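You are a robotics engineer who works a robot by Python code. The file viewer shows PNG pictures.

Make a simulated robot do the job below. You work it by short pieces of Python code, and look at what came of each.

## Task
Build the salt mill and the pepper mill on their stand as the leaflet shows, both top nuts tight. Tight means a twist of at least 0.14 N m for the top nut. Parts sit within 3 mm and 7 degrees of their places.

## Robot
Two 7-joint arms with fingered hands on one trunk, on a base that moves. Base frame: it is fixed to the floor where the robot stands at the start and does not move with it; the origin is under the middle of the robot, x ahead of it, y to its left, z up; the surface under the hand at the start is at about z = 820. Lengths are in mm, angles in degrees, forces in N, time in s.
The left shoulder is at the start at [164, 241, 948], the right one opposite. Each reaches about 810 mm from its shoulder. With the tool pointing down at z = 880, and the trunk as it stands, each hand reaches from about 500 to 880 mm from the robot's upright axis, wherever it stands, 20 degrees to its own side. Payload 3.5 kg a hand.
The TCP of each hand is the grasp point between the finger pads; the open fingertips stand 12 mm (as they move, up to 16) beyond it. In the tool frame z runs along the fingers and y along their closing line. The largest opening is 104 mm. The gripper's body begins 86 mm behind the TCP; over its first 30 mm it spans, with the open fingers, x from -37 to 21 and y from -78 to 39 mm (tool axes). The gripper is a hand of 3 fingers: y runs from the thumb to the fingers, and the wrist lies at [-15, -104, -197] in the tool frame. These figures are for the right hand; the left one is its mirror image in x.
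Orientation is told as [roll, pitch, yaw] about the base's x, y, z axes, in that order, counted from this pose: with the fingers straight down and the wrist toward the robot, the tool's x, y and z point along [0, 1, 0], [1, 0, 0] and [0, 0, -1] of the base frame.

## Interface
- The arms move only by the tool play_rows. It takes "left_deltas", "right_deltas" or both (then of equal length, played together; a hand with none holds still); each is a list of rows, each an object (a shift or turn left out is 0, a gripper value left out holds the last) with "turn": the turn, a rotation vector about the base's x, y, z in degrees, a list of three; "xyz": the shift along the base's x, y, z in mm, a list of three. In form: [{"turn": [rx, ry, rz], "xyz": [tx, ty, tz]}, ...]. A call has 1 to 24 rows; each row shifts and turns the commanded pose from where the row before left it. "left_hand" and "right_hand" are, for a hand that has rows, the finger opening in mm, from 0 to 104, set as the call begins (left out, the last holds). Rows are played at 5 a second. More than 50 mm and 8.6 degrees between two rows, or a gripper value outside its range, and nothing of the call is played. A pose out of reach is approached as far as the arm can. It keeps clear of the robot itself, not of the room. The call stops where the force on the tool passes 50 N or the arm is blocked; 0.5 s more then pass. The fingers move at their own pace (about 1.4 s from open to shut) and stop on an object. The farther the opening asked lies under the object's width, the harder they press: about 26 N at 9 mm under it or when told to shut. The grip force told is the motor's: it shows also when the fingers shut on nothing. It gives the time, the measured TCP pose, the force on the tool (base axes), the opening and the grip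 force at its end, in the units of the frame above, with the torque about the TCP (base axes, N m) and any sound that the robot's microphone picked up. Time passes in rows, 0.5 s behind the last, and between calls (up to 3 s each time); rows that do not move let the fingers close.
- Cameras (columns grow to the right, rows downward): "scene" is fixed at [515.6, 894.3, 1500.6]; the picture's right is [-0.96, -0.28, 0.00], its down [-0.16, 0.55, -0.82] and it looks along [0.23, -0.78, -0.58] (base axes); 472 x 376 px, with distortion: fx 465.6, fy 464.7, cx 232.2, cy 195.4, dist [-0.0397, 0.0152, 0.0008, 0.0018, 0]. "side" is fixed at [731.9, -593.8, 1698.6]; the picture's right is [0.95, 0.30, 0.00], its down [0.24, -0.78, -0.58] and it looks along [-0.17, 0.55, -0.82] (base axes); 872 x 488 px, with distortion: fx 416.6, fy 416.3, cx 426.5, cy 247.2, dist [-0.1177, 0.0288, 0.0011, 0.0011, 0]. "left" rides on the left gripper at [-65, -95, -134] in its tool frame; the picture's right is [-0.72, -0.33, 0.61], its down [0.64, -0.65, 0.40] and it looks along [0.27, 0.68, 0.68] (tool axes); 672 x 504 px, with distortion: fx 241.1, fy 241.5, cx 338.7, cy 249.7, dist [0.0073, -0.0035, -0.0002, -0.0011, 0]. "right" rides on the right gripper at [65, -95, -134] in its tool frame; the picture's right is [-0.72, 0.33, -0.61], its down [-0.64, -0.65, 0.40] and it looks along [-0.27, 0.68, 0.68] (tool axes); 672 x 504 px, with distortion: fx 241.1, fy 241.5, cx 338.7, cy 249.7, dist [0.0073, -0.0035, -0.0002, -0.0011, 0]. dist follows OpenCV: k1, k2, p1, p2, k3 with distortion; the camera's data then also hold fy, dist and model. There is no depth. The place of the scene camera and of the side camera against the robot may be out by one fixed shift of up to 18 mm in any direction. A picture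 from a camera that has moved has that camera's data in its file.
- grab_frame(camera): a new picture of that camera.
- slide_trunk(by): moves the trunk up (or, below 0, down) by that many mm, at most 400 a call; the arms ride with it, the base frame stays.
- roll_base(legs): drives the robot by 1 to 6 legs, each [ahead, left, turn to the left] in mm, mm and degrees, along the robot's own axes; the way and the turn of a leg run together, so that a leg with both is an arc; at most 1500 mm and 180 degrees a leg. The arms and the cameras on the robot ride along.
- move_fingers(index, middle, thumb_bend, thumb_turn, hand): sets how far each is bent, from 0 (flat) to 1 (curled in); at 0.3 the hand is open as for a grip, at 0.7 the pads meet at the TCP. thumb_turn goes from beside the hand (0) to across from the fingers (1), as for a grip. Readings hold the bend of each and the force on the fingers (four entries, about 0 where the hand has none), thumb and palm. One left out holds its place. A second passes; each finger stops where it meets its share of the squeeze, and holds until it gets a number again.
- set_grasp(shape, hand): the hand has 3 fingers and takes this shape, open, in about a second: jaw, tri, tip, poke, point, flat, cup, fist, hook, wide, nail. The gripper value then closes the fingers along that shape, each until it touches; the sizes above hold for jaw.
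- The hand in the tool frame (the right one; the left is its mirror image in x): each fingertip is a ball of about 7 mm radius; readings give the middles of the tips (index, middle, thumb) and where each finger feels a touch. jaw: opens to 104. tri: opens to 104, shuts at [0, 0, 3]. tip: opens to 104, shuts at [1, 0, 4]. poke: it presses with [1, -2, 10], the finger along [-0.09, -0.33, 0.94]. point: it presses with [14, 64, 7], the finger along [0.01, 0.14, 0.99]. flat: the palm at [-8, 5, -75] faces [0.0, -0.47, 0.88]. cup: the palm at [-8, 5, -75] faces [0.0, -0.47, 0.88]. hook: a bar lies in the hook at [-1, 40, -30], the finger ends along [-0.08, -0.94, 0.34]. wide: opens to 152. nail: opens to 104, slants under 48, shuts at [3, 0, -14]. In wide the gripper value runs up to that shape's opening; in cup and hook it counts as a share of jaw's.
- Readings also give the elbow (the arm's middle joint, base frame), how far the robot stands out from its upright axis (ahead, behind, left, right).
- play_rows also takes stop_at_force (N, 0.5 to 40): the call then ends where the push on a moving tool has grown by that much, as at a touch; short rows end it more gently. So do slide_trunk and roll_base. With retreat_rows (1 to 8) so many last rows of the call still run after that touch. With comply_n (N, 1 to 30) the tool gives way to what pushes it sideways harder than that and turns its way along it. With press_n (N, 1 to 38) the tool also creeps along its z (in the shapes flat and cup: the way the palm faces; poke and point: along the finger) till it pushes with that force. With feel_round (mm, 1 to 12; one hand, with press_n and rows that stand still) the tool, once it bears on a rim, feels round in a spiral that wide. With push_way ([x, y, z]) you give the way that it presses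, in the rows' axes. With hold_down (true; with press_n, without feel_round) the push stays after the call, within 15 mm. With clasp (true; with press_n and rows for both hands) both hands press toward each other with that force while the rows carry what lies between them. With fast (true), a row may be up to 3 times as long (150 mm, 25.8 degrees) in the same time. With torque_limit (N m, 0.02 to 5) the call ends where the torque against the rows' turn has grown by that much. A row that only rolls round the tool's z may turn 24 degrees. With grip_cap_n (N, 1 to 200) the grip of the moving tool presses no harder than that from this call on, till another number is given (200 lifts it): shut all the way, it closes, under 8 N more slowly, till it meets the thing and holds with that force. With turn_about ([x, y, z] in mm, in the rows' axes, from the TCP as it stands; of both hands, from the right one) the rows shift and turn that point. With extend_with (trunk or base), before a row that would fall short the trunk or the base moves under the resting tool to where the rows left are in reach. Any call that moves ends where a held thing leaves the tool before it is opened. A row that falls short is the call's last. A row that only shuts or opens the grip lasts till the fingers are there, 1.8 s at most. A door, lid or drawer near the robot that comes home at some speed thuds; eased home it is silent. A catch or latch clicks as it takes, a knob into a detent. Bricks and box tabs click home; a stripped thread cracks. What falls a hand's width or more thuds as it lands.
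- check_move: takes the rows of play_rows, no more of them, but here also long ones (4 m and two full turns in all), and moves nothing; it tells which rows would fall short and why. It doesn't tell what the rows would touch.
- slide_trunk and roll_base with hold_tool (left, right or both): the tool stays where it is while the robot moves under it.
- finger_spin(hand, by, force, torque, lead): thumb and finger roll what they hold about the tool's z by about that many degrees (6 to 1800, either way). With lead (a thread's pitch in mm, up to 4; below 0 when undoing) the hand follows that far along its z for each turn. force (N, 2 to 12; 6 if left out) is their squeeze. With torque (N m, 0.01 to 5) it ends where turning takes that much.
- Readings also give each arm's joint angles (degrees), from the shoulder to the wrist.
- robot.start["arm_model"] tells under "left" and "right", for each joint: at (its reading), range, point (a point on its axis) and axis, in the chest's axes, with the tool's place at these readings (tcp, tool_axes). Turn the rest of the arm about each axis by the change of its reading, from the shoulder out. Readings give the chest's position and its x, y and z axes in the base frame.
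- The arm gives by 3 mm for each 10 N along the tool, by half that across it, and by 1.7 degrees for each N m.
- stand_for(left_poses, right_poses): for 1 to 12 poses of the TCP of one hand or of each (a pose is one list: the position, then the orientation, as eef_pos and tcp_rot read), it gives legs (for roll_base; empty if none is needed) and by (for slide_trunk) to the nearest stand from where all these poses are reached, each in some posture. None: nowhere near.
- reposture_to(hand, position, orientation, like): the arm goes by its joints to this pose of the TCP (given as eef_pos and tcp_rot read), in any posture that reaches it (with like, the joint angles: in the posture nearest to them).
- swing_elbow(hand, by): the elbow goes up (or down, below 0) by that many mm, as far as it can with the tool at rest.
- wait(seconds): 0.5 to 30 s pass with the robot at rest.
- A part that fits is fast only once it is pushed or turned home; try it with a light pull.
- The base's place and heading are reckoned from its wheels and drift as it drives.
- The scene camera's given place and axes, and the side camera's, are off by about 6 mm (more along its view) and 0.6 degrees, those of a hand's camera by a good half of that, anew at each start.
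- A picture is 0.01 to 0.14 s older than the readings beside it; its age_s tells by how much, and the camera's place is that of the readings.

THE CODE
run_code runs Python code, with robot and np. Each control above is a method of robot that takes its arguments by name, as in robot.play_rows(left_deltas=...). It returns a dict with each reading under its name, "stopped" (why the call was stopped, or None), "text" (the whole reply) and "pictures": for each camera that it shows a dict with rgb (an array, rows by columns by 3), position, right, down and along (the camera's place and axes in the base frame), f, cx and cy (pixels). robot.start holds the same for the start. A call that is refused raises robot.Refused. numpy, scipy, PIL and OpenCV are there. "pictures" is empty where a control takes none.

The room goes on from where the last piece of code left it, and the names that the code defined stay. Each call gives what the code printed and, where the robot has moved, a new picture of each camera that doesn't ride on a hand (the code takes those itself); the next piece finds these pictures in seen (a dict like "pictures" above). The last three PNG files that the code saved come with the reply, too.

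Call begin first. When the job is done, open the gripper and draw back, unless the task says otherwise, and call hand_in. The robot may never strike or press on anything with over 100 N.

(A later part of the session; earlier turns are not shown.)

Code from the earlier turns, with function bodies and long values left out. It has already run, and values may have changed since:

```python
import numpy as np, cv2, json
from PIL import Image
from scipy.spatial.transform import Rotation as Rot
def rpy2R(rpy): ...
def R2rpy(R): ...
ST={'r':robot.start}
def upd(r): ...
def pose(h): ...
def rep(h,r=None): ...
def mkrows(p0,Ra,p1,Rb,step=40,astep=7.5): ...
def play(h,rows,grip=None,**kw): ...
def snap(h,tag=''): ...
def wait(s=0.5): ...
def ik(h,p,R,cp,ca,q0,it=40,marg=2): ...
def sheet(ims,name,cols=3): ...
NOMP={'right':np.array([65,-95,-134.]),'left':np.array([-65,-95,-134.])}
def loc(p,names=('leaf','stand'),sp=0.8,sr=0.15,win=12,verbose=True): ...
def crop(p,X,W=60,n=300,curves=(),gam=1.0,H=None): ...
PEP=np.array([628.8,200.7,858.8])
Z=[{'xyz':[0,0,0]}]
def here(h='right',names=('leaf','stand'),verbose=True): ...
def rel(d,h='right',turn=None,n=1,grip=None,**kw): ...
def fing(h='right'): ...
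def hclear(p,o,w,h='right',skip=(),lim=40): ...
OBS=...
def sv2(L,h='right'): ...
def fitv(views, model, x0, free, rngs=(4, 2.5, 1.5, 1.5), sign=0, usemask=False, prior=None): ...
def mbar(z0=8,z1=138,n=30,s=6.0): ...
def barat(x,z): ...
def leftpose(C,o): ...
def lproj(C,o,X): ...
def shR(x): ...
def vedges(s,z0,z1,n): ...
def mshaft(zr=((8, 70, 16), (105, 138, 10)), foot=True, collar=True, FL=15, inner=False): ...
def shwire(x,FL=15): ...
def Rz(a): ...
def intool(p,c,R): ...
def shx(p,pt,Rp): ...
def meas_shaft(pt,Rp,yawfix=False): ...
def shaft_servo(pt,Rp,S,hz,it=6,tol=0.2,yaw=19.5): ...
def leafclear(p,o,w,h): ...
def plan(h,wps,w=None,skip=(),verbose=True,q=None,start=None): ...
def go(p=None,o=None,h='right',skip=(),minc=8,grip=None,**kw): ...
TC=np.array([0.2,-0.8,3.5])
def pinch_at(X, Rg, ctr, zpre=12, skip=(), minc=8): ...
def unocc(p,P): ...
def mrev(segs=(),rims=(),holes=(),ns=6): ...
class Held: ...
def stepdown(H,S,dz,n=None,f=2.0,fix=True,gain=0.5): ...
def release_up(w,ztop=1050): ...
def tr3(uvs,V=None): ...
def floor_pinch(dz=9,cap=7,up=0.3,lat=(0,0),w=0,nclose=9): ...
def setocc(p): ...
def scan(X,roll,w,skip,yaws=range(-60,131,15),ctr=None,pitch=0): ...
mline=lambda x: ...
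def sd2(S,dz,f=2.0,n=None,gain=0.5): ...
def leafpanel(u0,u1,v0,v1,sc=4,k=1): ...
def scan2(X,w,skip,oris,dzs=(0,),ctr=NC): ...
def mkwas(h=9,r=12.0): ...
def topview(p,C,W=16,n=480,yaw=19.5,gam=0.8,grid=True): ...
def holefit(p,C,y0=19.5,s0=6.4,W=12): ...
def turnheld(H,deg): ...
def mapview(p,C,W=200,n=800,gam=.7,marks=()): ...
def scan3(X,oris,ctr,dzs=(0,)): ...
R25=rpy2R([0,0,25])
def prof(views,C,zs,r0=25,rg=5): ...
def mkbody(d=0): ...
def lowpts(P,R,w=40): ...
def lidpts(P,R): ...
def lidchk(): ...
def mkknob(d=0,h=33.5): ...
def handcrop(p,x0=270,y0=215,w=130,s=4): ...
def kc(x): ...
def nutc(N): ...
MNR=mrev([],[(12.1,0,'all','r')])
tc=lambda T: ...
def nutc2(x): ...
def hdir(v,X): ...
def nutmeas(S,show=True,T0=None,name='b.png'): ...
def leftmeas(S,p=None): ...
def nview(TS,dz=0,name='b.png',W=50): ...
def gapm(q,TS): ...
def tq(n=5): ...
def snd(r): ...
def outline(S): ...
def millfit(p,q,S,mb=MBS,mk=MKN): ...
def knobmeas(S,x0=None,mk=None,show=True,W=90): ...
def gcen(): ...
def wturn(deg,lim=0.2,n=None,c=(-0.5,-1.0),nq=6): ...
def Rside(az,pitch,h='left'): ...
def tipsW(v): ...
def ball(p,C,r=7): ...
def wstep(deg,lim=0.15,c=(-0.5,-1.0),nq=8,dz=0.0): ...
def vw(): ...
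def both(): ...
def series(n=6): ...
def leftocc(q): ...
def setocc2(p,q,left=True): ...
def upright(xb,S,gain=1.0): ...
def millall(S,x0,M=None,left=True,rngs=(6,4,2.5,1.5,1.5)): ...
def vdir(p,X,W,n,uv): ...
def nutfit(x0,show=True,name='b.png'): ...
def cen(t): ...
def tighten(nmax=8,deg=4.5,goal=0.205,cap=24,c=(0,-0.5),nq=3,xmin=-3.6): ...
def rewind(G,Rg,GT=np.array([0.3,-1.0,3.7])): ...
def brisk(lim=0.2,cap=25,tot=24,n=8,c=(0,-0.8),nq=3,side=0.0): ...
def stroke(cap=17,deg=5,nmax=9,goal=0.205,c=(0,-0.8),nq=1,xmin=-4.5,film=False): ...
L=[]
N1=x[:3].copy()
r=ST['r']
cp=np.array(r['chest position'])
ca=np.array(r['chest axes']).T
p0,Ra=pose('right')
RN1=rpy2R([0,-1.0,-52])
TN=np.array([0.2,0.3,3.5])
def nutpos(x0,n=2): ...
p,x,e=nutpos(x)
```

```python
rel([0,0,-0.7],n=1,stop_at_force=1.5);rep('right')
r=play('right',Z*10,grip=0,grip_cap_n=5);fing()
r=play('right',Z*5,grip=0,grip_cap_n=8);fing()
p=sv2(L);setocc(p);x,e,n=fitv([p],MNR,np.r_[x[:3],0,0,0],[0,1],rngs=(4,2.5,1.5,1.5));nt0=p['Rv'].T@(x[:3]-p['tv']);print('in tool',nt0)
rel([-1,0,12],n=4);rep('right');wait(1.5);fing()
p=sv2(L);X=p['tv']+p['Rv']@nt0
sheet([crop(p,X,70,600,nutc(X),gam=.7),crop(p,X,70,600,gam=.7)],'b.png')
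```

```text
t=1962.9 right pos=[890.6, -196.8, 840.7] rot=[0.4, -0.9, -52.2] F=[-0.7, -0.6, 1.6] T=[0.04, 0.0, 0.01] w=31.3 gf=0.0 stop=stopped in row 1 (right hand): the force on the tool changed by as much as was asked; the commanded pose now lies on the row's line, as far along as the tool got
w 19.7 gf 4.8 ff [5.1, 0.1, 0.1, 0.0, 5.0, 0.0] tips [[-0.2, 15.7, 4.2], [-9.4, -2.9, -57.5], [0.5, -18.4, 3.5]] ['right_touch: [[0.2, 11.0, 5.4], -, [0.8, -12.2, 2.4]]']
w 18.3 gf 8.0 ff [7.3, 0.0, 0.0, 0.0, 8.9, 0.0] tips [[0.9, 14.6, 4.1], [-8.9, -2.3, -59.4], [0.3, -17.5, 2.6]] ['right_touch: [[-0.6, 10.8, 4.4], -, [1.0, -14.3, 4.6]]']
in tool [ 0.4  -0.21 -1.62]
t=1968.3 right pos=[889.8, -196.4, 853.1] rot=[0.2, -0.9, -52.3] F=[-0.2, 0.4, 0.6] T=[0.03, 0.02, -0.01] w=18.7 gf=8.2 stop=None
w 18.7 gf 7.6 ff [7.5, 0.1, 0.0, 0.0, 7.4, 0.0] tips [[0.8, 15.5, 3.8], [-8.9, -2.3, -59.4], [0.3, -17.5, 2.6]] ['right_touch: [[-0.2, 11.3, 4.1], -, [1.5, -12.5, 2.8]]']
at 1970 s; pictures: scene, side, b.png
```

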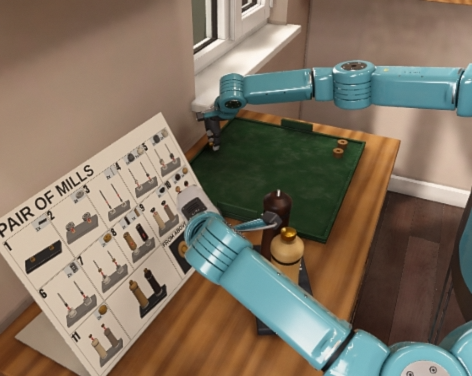

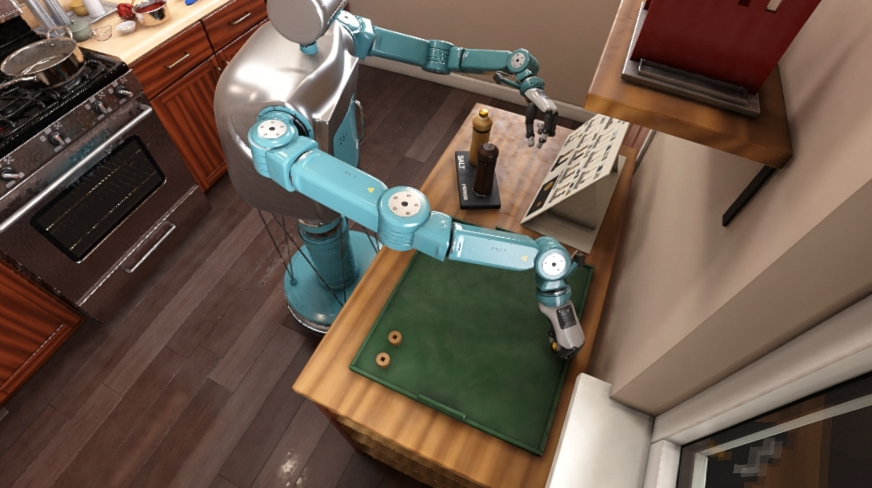

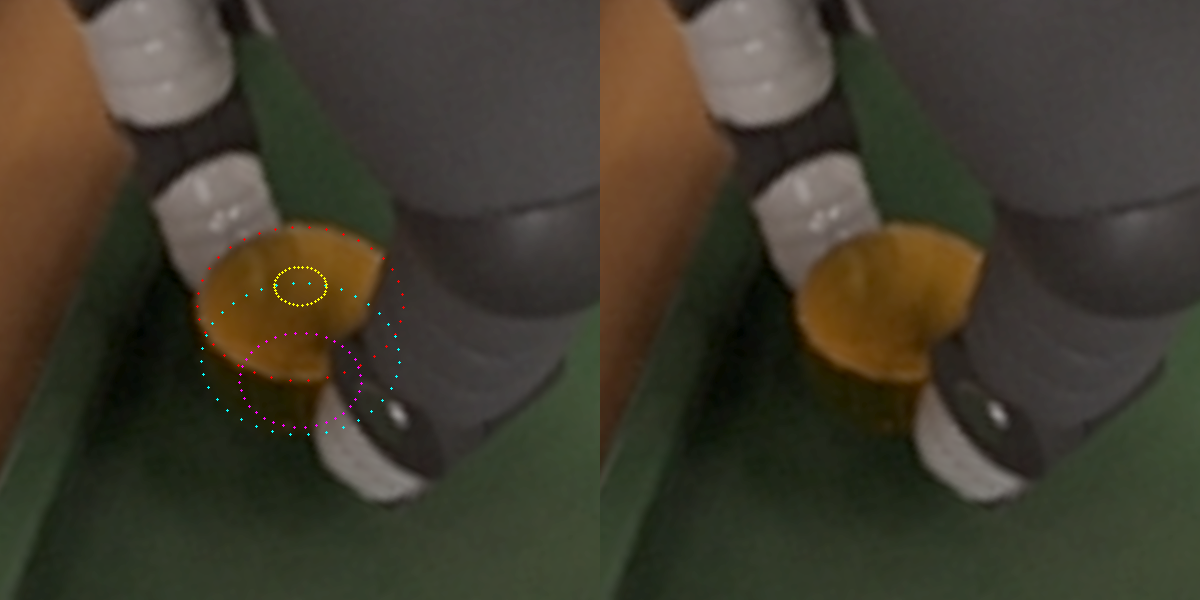

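```python
OBS.pop('nut1',None)
go([865,-190,885],rpy2R([0,0,-40]),step=10,astep=4);fing()
go([700,-60,915],rpy2R([0,0,5]),step=20,astep=4);fing()
go([640,60,1070],R25,step=20,astep=4);fing()
go([628.5,202,1086],R25,step=20);fing()
p=here();q=loc(snap('left'));print(q['position'])
X=p['tv']+p['Rv']@nt0;print(X)
sheet([crop(q,X-[0,0,6],36,640,gam=.7),crop(q,X-[0,0,6],36,640,nutc2(np.r_[X,0,0,0]),gam=.7),crop(p,X-[0,0,6],36,640,nutc2(np.r_[X,0,0,0]),gam=.7)],'b.png',3)
Image.fromarray(q['rgb']).save('a.png')
```

```text
go right [863.9, -189.0, 885.2] [-0.1, -0.1, -40.0] F=[-0.1, 0.3, -0.1] clr=43 elbow=[510.1, -224.7, 1106.1] w=18.7
w 18.7 gf 8.2 ff [7.2, 0.0, 0.0, 0.0, 7.3, 0.1] tips [[0.8, 14.7, 4.2], [-8.9, -2.3, -59.4], [0.3, -17.5, 2.6]] ['right_touch: [[0.9, 11.2, 3.9], -, [0.9, -13.5, 2.7]]']
go right [702.1, -59.9, 914.9] [-0.1, -0.3, 5.1] F=[-0.3, 1.1, -0.4] clr=75 elbow=[439.4, -315.1, 1120.5] w=18.7
w 18.7 gf 7.9 ff [7.2, 0.0, 0.0, 0.0, 7.2, 0.1] tips [[0.8, 14.7, 4.2], [-8.9, -2.3, -59.4], [0.3, -17.5, 2.6]] ['right_touch: [[0.7, 10.7, 3.6], -, [0.0, -12.8, 3.6]]']
go right [637.6, 59.5, 1068.9] [0.0, 0.2, 24.9] F=[-0.4, -0.2, -0.3] clr=151 elbow=[488.4, -257.1, 1188.1] w=19.5
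w 19.5 gf 8.1 ff [7.2, 0.1, 0.0, 0.0, 7.2, 0.0] tips [[-0.4, 16.4, 3.4], [-8.9, -2.3, -59.4], [1.6, -18.6, 3.0]] ['right_touch: [[-0.1, 10.7, 3.6], -, [1.4, -12.2, 3.2]]']
go right [629.2, 201.6, 1087.7] [0.2, -0.2, 25.1] F=[-0.2, -1.0, 0.5] clr=53 elbow=[530.4, -128.0, 1214.1] w=19.8
w 19.8 gf 8.4 ff [7.4, 0.1, 0.0, 0.0, 7.4, 0.0] tips [[-0.4, 16.4, 3.4], [-8.9, -2.3, -59.4], [-0.8, -17.8, 3.1]] ['right_touch: [[-0.3, 10.8, 3.6], -, [-0.3, -12.1, 3.3]]']
loc {'leaf': (18, 0.12), 'stand': (20, 0.1)} tcp [ 630.03  201.9  1086.63] rpy [ 0.13 -0.04 25.09] d [-0.3  -0.48 -1.31]
loc {'leaf': (32, 0.17), 'stand': (1, 0.16)} tcp [737.58 274.99 980.84] rpy [-30.14 -24.84 -31.53] d [-0.76 -0.85 -0.04]
[ 614.06  363.57 1079.36]
[ 629.68  202.17 1088.25]
at 1980 s; pictures: scene, side, b.png, a.png
```

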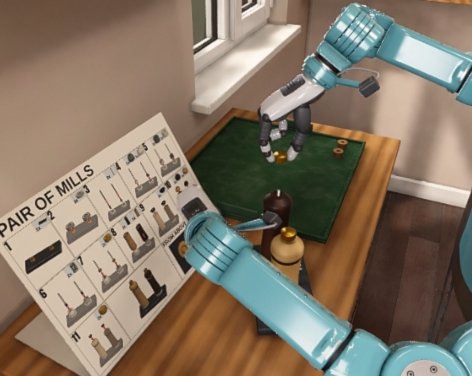

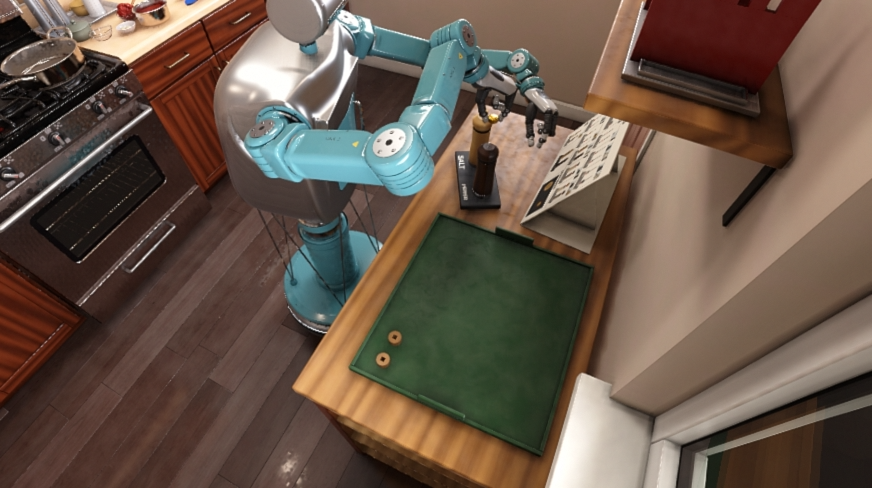

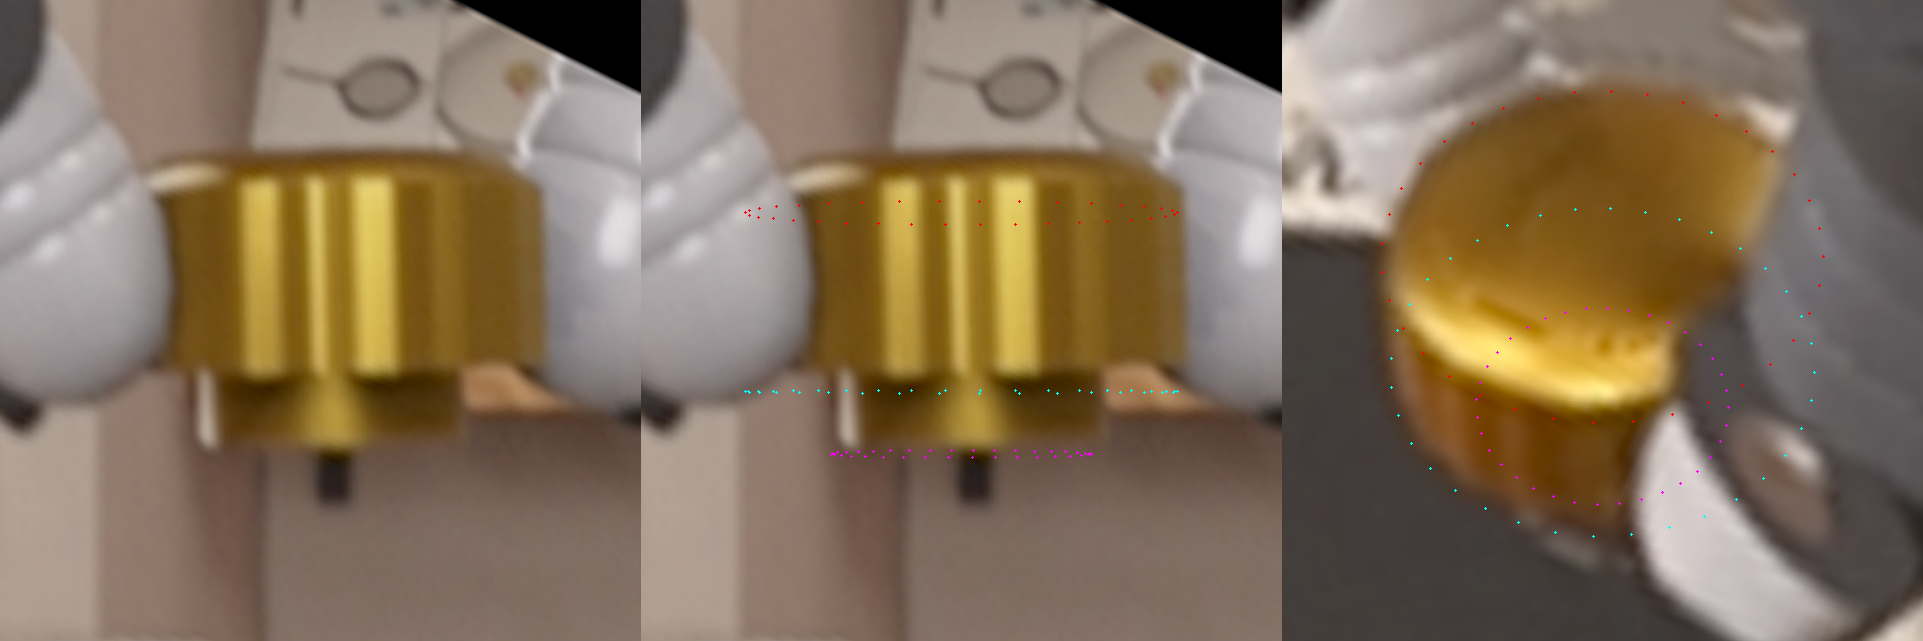

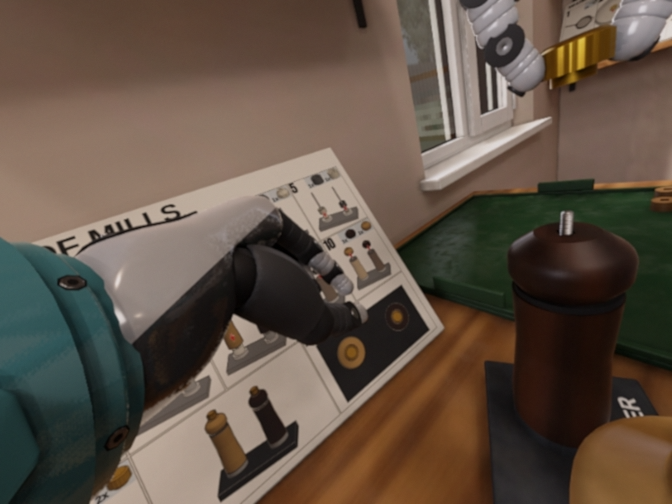

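```python
NT=np.array([0.1,-0.7,-2.4])
rel([0,-1.0,-50],turn=[0,-1.0,0],n=10);fing()
p,q,err,xk,xt=nutmeas(PEP)
```

```text
w 19.8 gf 7.8 ff [6.9, 0.0, 0.1, 0.0, 7.0, 0.0] tips [[-0.4, 16.4, 3.4], [-8.9, -2.3, -59.4], [-0.8, -17.8, 3.1]] ['right_touch: [[-0.3, 11.6, 4.1], -, [0.2, -11.6, 2.5]]']
thread [628.9  200.55] 0.12 nut(tool) [ 629.58  200.91 1039.61] neck(left) [ 627.92  214.52 1044.6 ] 0.18 err [-0.24 -0.42] gap 14.8 rpy [-0.24 -0.78 25.06]
at 1983 s; pictures: scene, side, b.png
```

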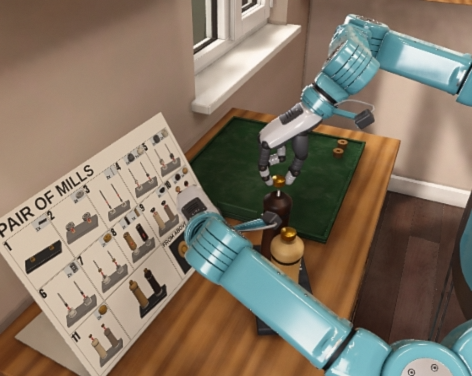

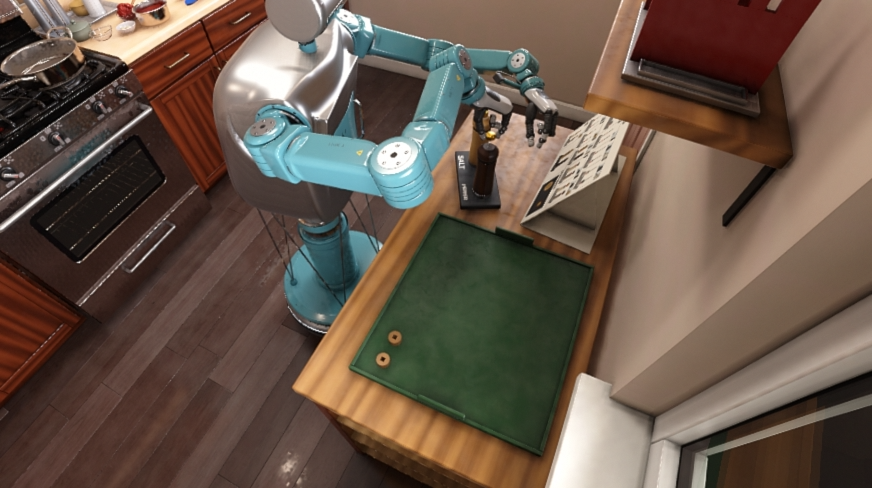

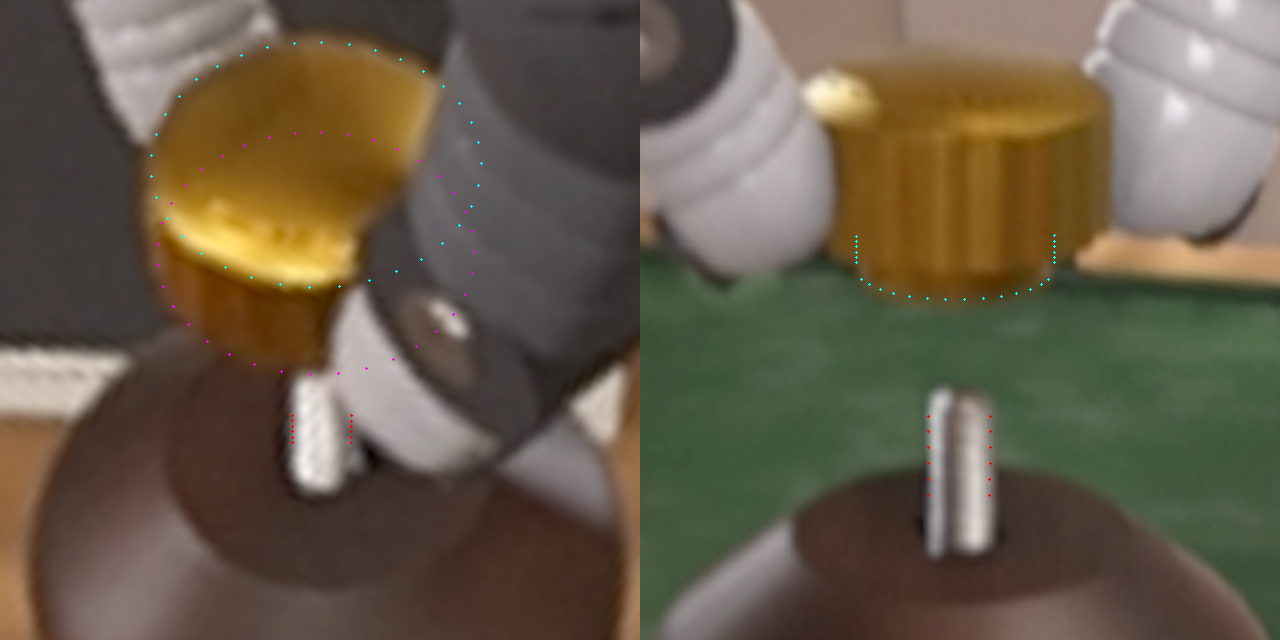

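```python
TPp=xt[:3].copy()
rel([-0.2,-1.1,-3],n=2)
p,q,err,xk,xt=nutmeas(PEP)
```

```text
thread [628.9  200.47] 0.12 nut(tool) [ 629.14  199.93 1036.79] neck(left) [ 629.56  194.52 1035.22] 0.11 err [-0.17  0.54] gap 5.4 rpy [-0.25 -0.8  25.04]
at 1984 s; pictures: scene, side, b.png
```

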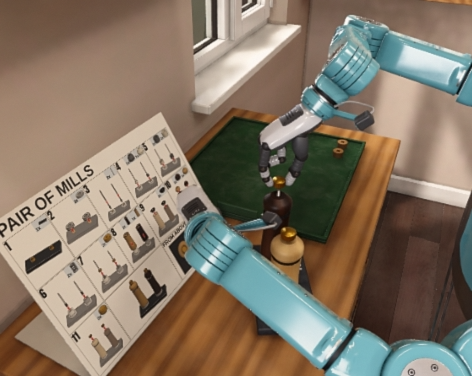

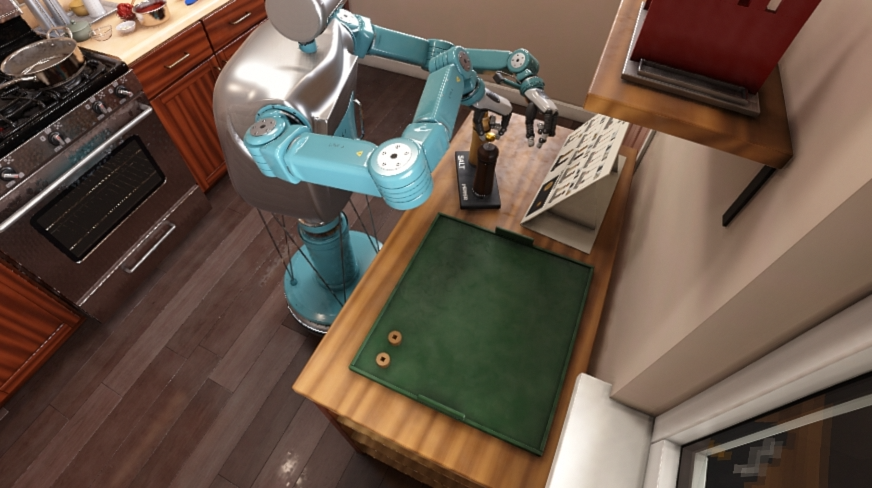

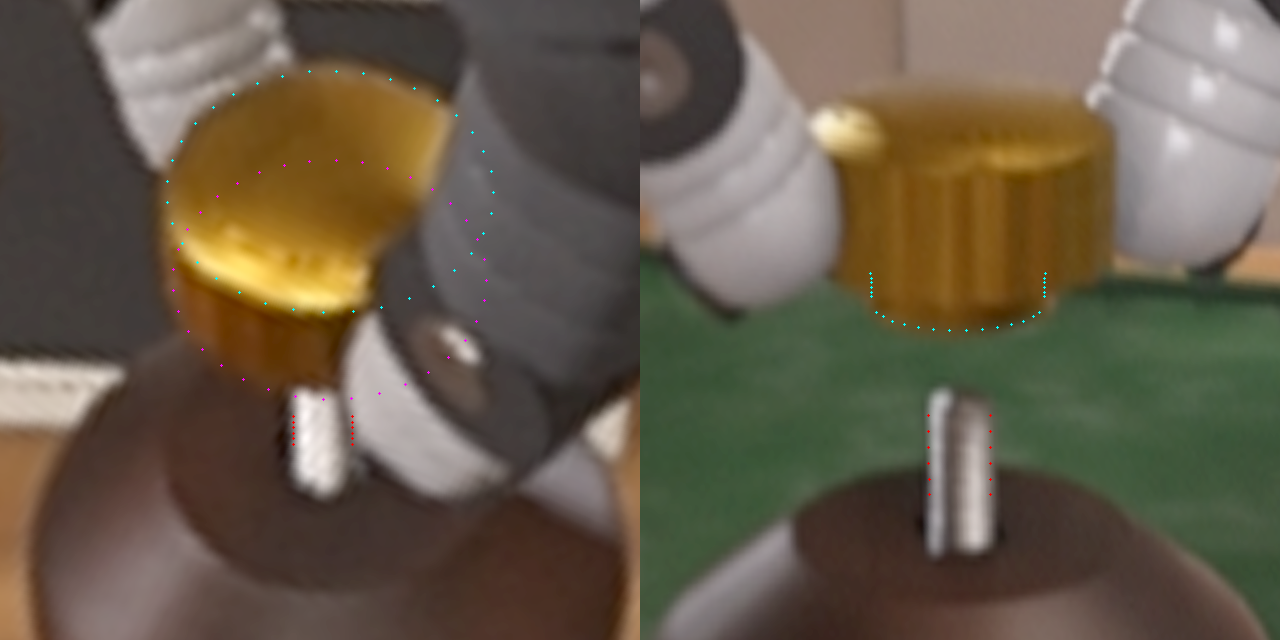

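```python
rel([0,0,-6],n=4,stop_at_force=2);rep('right')
p,q=nview(TPp,dz=3,name='a.png')
r=rel([0,0,-6],n=10,stop_at_force=1.5);rep('right');fing()
p,q=nview(TPp)
```

```text
t=1985.4 right pos=[629.8, 199.7, 1028.6] rot=[-0.1, -0.8, 25.0] F=[-0.4, -0.1, 0.1] T=[0.0, -0.01, 0.01] w=19.3 gf=8.2 stop=None
tool nut [ 629.21  199.6  1030.32] -TS [ 0.31 -0.95 14.52] rpy [-0.17 -0.85 25.06] F [-0.3, 0.2, -0.8] T [-0.02, 0.03, -0.01]
t=1988.1 right pos=[629.5, 199.2, 1021.7] rot=[-0.1, -0.8, 25.0] F=[-0.5, 0.4, -0.6] T=[0.01, -0.01, -0.01] w=19.8 gf=8.0 stop=None
w 19.8 gf 8.0 ff [7.1, 0.1, 0.0, 0.0, 7.2, 0.1] tips [[-0.4, 16.4, 3.4], [-8.9, -2.3, -59.4], [-0.8, -17.8, 3.1]] ['right_touch: [[0.1, 10.5, 4.6], -, [0.8, -11.8, 3.3]]']
tool nut [ 629.26  199.84 1024.57] -TS [ 0.36 -0.71  8.77] rpy [-0.21 -0.83 25.06] F [-0.9, -0.1, -0.4] T [-0.01, -0.01, 0.02]
at 1989 s; pictures: scene, side, a.png, b.png
```

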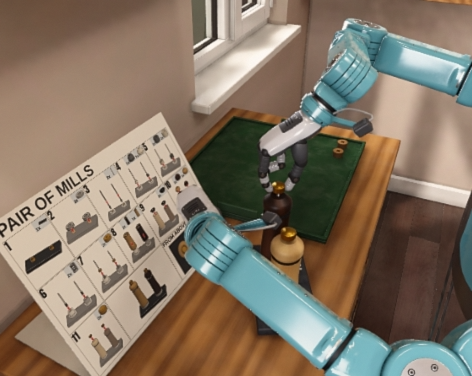

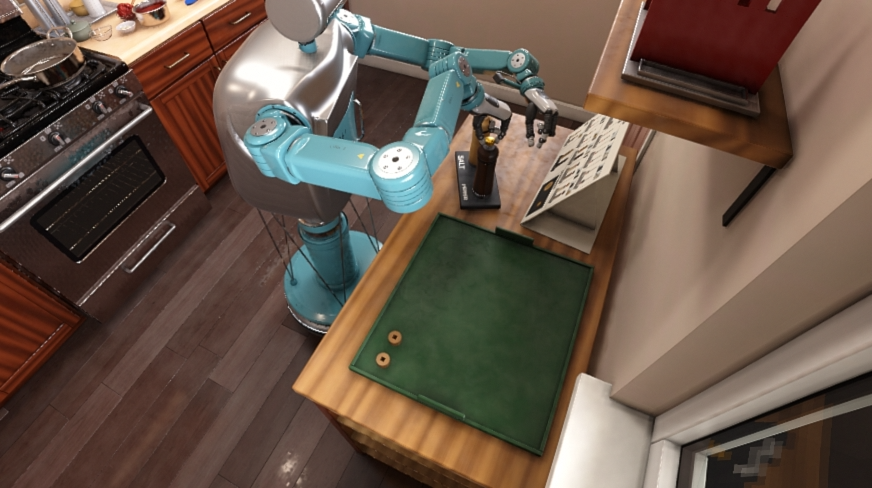

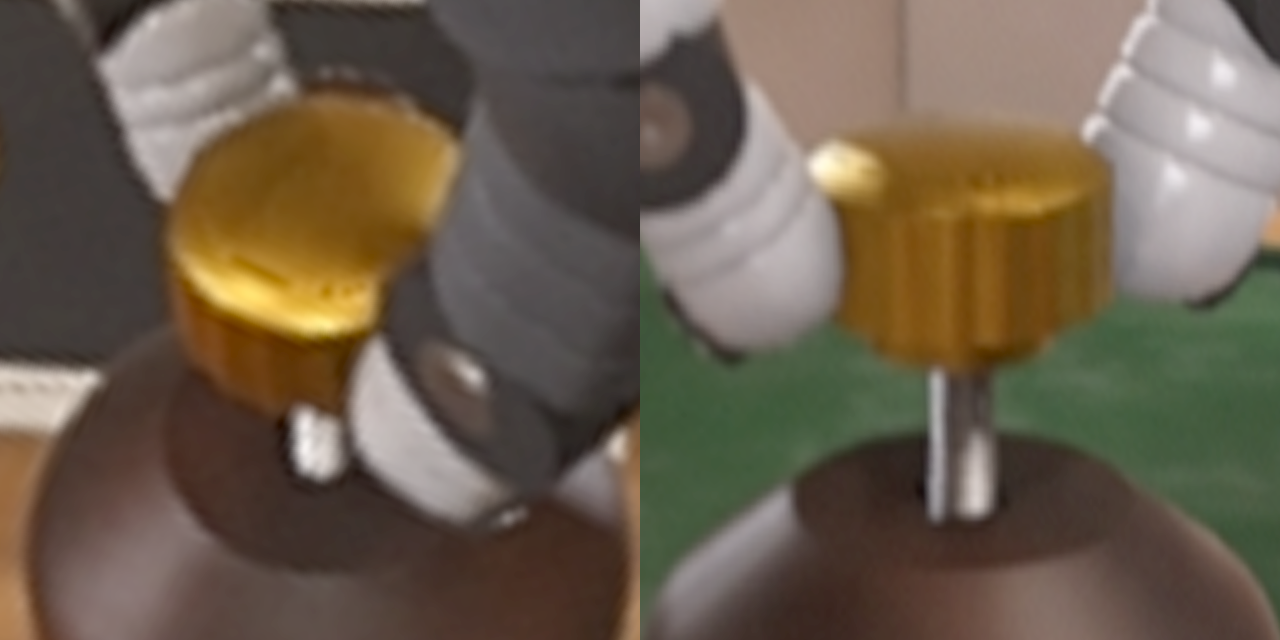

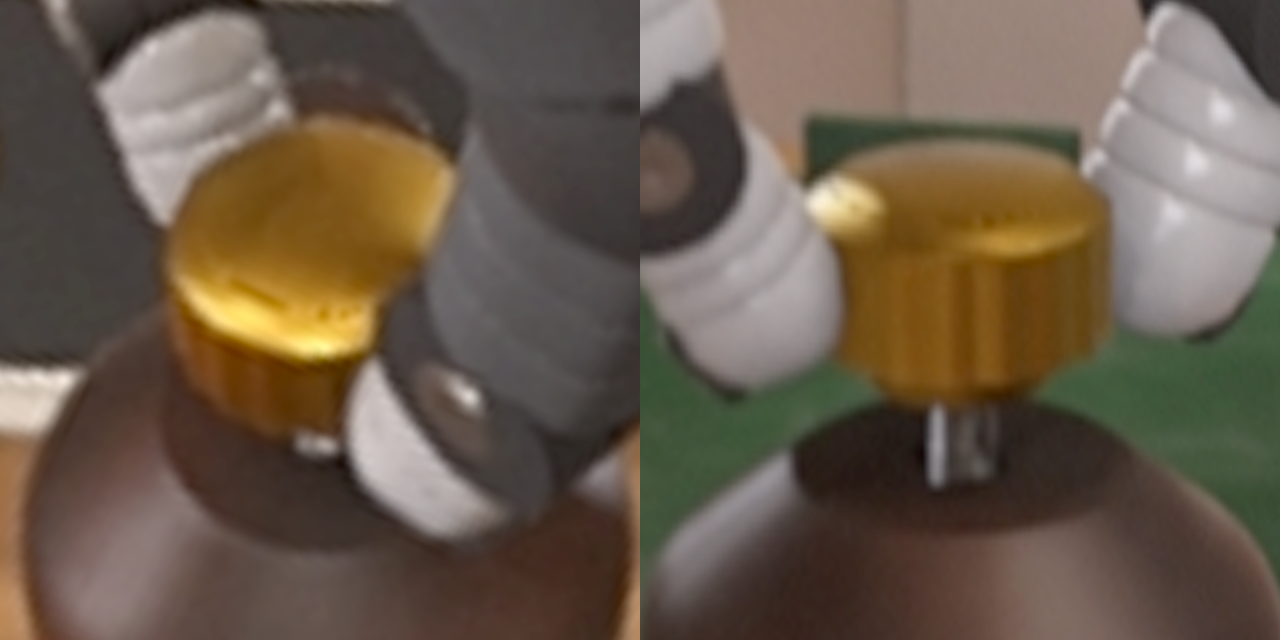

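```python
r=rel([0,0.3,-5],n=10,stop_at_force=1.5);rep('right');fing()
p,q=nview(TPp)
pl,Rl=pose('left')
for d,dy in (([10,20,-68],0),([15,10,-68],0),([0,10,-68],-12),([-15,0,-68],-20)):
    R=Rz(dy)@Rl;P=pl+d;print(d,dy,'cam',P+R@NOMP['left'],plan('left',[(P,R)],11,()))
```

```text
t=1991.3 right pos=[629.5, 199.6, 1018.3] rot=[-0.1, -0.8, 25.0] F=[-0.1, 0.0, 0.1] T=[-0.02, 0.0, 0.02] w=19.9 gf=8.1 stop=stopped in row 10 (right hand): the force on the tool changed by as much as was asked; the commanded pose now lies on the row's line, as far along as the tool got
w 19.9 gf 8.1 ff [7.4, 0.1, 0.1, 0.0, 7.2, 0.1] tips [[-0.4, 16.4, 3.4], [-8.9, -2.3, -59.4], [-0.8, -17.8, 3.1]] ['right_touch: [[0.5, 10.8, 4.4], -, [-0.5, -11.2, 3.4]]']
tool nut [ 629.    198.86 1020.52] -TS [ 0.1  -1.69  4.72] rpy [-0.21 -0.83 25.05] F [0.7, -1.7, 0.0] T [0.03, -0.03, 0.0]
 plan [748. 296. 914.] err 0 q [ 68.  21. -45.  60. 102. -52. -30.] {'saltk': (27, 8)}
[10, 20, -68] 0 cam [ 627.17  382.77 1008.57] (27, 0)
 plan [753. 286. 914.] err 0 q [ 68.  19. -45.  59. 101. -52. -30.] {'saltk': (23, 8), 'saltn': (33, 8)}
[15, 10, -68] 0 cam [ 632.17  372.77 1008.57] (23, 0)
 plan [738. 286. 914.] err 0 q [ 73.  15. -44.  44. 108. -66. -46.] {}
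[0, 10, -68] -12 cam [ 637.89  396.01 1008.57] (38, 0)
 plan [723. 276. 914.] err 0 q [ 77.  11. -44.  35. 111. -75. -53.] {}
[-15, 0, -68] -20 cam [ 639.21  398.88 1008.57] (40, 0)
at 1992 s; pictures: scene, side, b.png
```

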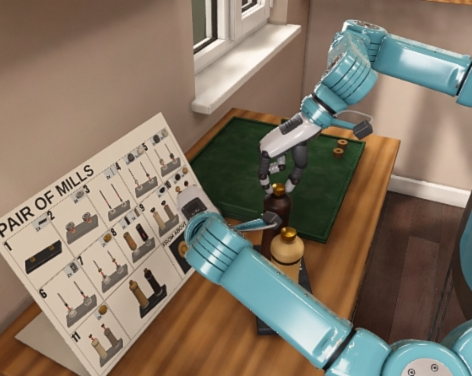

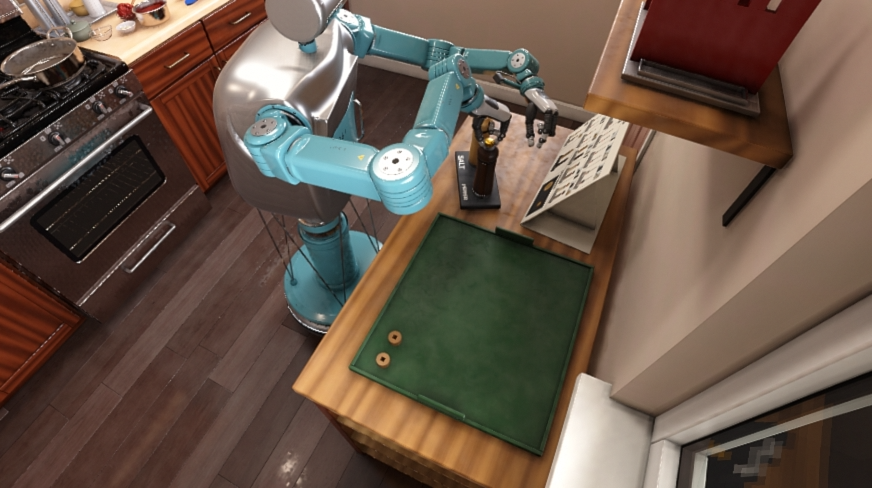

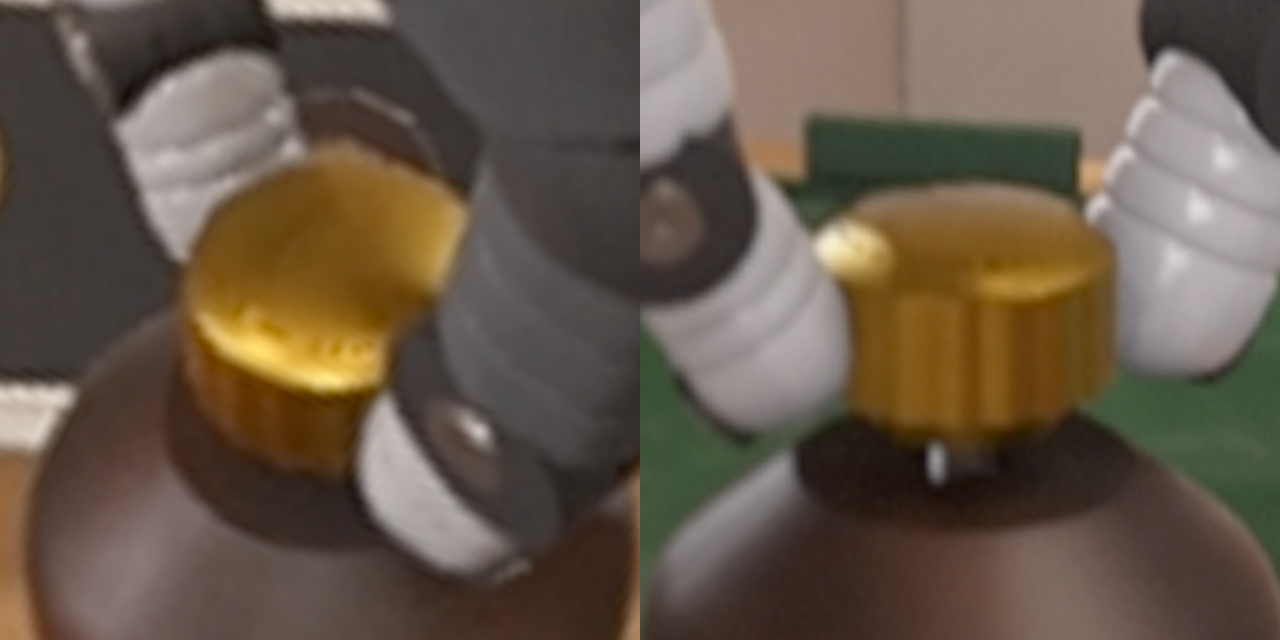

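```python
rel([0,1.2,0],turn=[0,0.5,0],n=2);rep('right')
go(pl+[8,12,0],Rz(-8)@Rl,h='left',step=15,astep=4)
go(pl+[8,12,-68],Rz(-8)@Rl,h='left',step=15,astep=4)
LNUTP=pose('left')
p,q=nview(TPp,dz=-4);print(q['position']);fing()
```

```text
t=1992.5 right pos=[629.4, 201.9, 1017.5] rot=[0.0, -0.3, 25.1] F=[0.2, -0.9, 0.3] T=[-0.02, 0.0, 0.0] w=19.9 gf=8.6 stop=None
go left [744.9, 288.3, 980.7] [-30.4, -25.0, -39.2] F=[-0.4, 0.6, 0.4] clr=59 elbow=[417.6, 510.3, 1040.2] w=11.3
go left [745.5, 287.3, 914.1] [-30.2, -24.7, -39.7] F=[1.1, -0.1, -0.9] clr=41 elbow=[413.0, 495.7, 1013.5] w=11.3
tool nut [ 629.21  201.   1020.4 ] -TS [0.31 0.45 4.6 ] rpy [-0.15 -0.35 25.09] F [0.2, -0.8, -0.1] T [0.01, -0.04, 0.01]
[ 637.13  391.63 1013.75]
w 19.9 gf 7.8 ff [7.6, 0.0, 0.1, 0.0, 7.6, 0.0] tips [[-0.4, 16.4, 3.4], [-8.9, -2.3, -59.4], [-0.8, -17.8, 3.1]] ['right_touch: [[0.4, 11.0, 4.0], -, [0.1, -12.1, 2.4]]']
at 1995 s; pictures: scene, side, b.png
```

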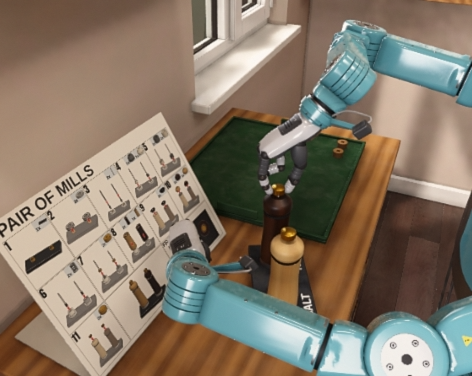

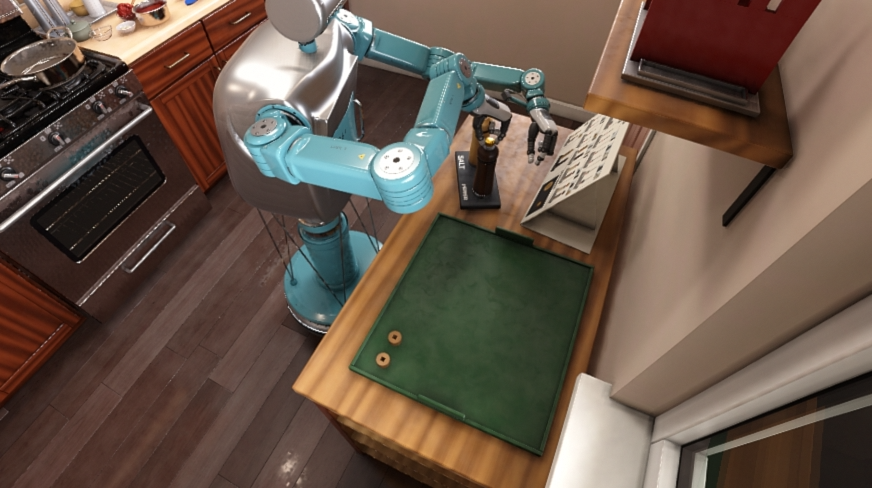

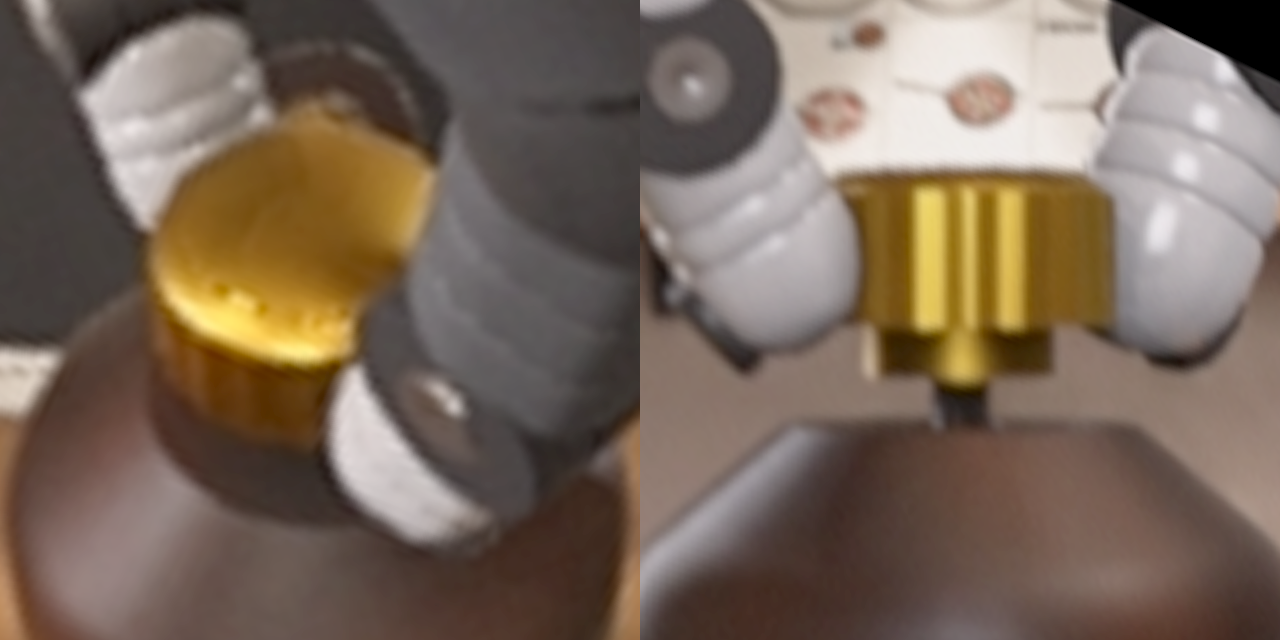

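```python
QP0=q
r=rel([0,-0.5,-1.0],n=2,stop_at_force=1.5);rep('right')
r=upd(robot.finger_spin(hand='right',by=360,force=6,torque=0.08,lead=0.8));print(r['stopped'],r['text'][-60:],snd(r));rep('right');fing()
p,q=nview(TPp,dz=-4)
```

```text
t=1995.9 right pos=[631.1, 201.3, 1016.9] rot=[-0.1, -0.5, 25.1] F=[0.0, 0.4, 1.2] T=[0.0, -0.03, -0.02] w=19.9 gf=8.2 stop=None
None  [0.1833, 0.0324, 0.9825]]
fingers rolled: 361.0
strokes: 10 []
t=2016.4 right pos=[628.7, 201.5, 1017.2] rot=[-0.1, -0.3, 25.1] F=[-0.2, 0.6, 0.2] T=[0.0, 0.0, -0.02] w=25.3 gf=0.1 stop=None
w 25.3 gf 0.1 ff [0.1, 0.0, 0.0, 0.0, 0.0, 0.0] tips [[7.4, 18.5, 4.2], [-8.7, -3.6, -51.0], [-7.3, -19.9, 2.9]] []
tool nut [ 629.41  200.24 1018.83] -TS [ 0.51 -0.31  3.03] rpy [-0.17 -0.29 25.08] F [0.4, 0.4, 0.5] T [-0.02, 0.02, 0.0]
at 2017 s; pictures: scene, side, b.png
```

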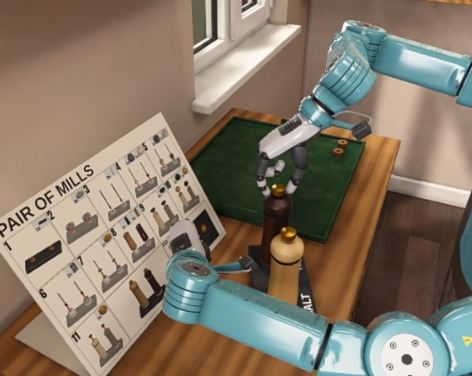

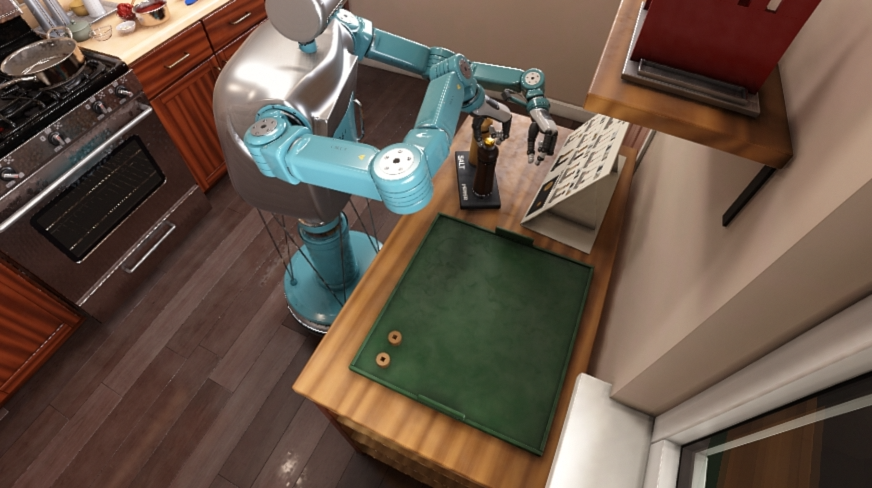

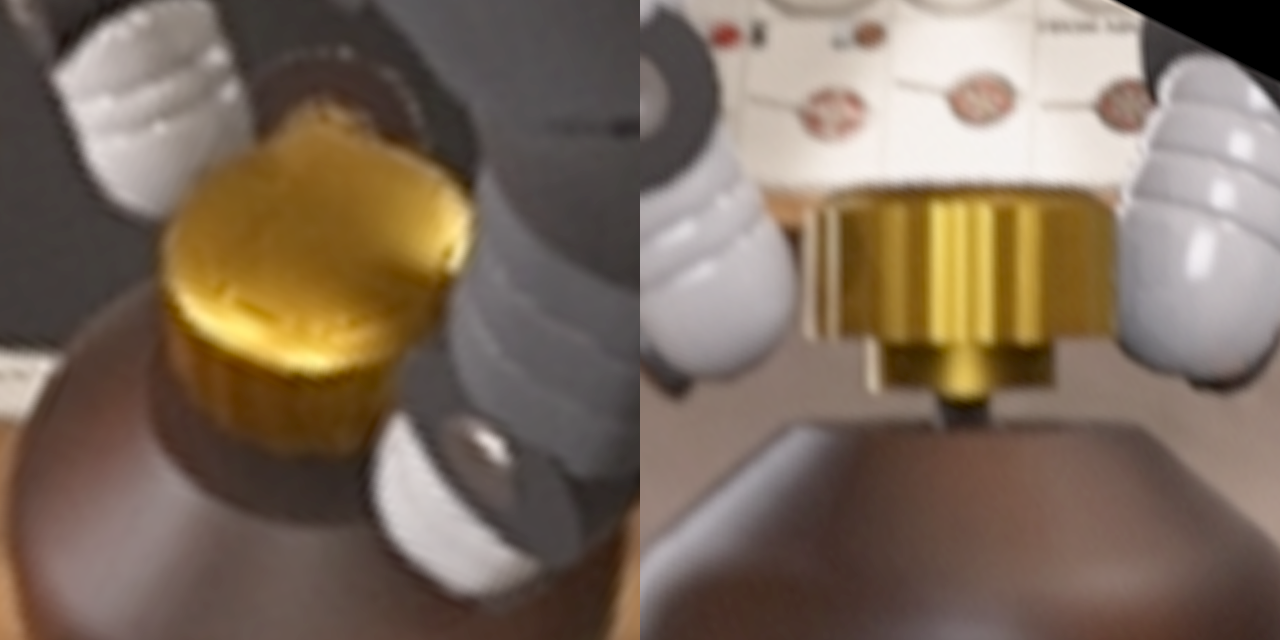

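```python
rel([0,0,0.8]);rep('right')
r=upd(robot.finger_spin(hand='right',by=720,force=6,torque=0.08,lead=0.9));print(r['stopped'],r['text'][-60:],snd(r));rep('right');fing()
p,q=nview(TPp,dz=-4);QP1=q
```

```text
t=2017.4 right pos=[630.6, 200.5, 1016.0] rot=[-0.1, -0.3, 25.1] F=[0.2, -0.8, 0.0] T=[-0.01, 0.01, 0.0] w=27.6 gf=0.1 stop=None
None  [0.1833, 0.0324, 0.9825]]
fingers rolled: 720.0
strokes: 17 []
t=2053.5 right pos=[629.5, 200.7, 1015.9] rot=[-0.1, -0.3, 25.1] F=[-0.3, 0.8, -0.6] T=[-0.02, 0.01, -0.01] w=25.5 gf=0.1 stop=None
w 25.5 gf 0.1 ff [0.0, 0.1, 0.1, 0.0, 0.1, 0.0] tips [[5.4, 20.5, 4.3], [-8.1, -4.4, -51.4], [-6.0, -21.6, 3.5]] []
tool nut [ 629.23  200.32 1017.88] -TS [ 0.33 -0.23  2.08] rpy [-0.14 -0.31 25.07] F [-0.3, -0.6, -0.1] T [-0.02, 0.02, -0.01]
at 2054 s; pictures: scene, side, b.png
```

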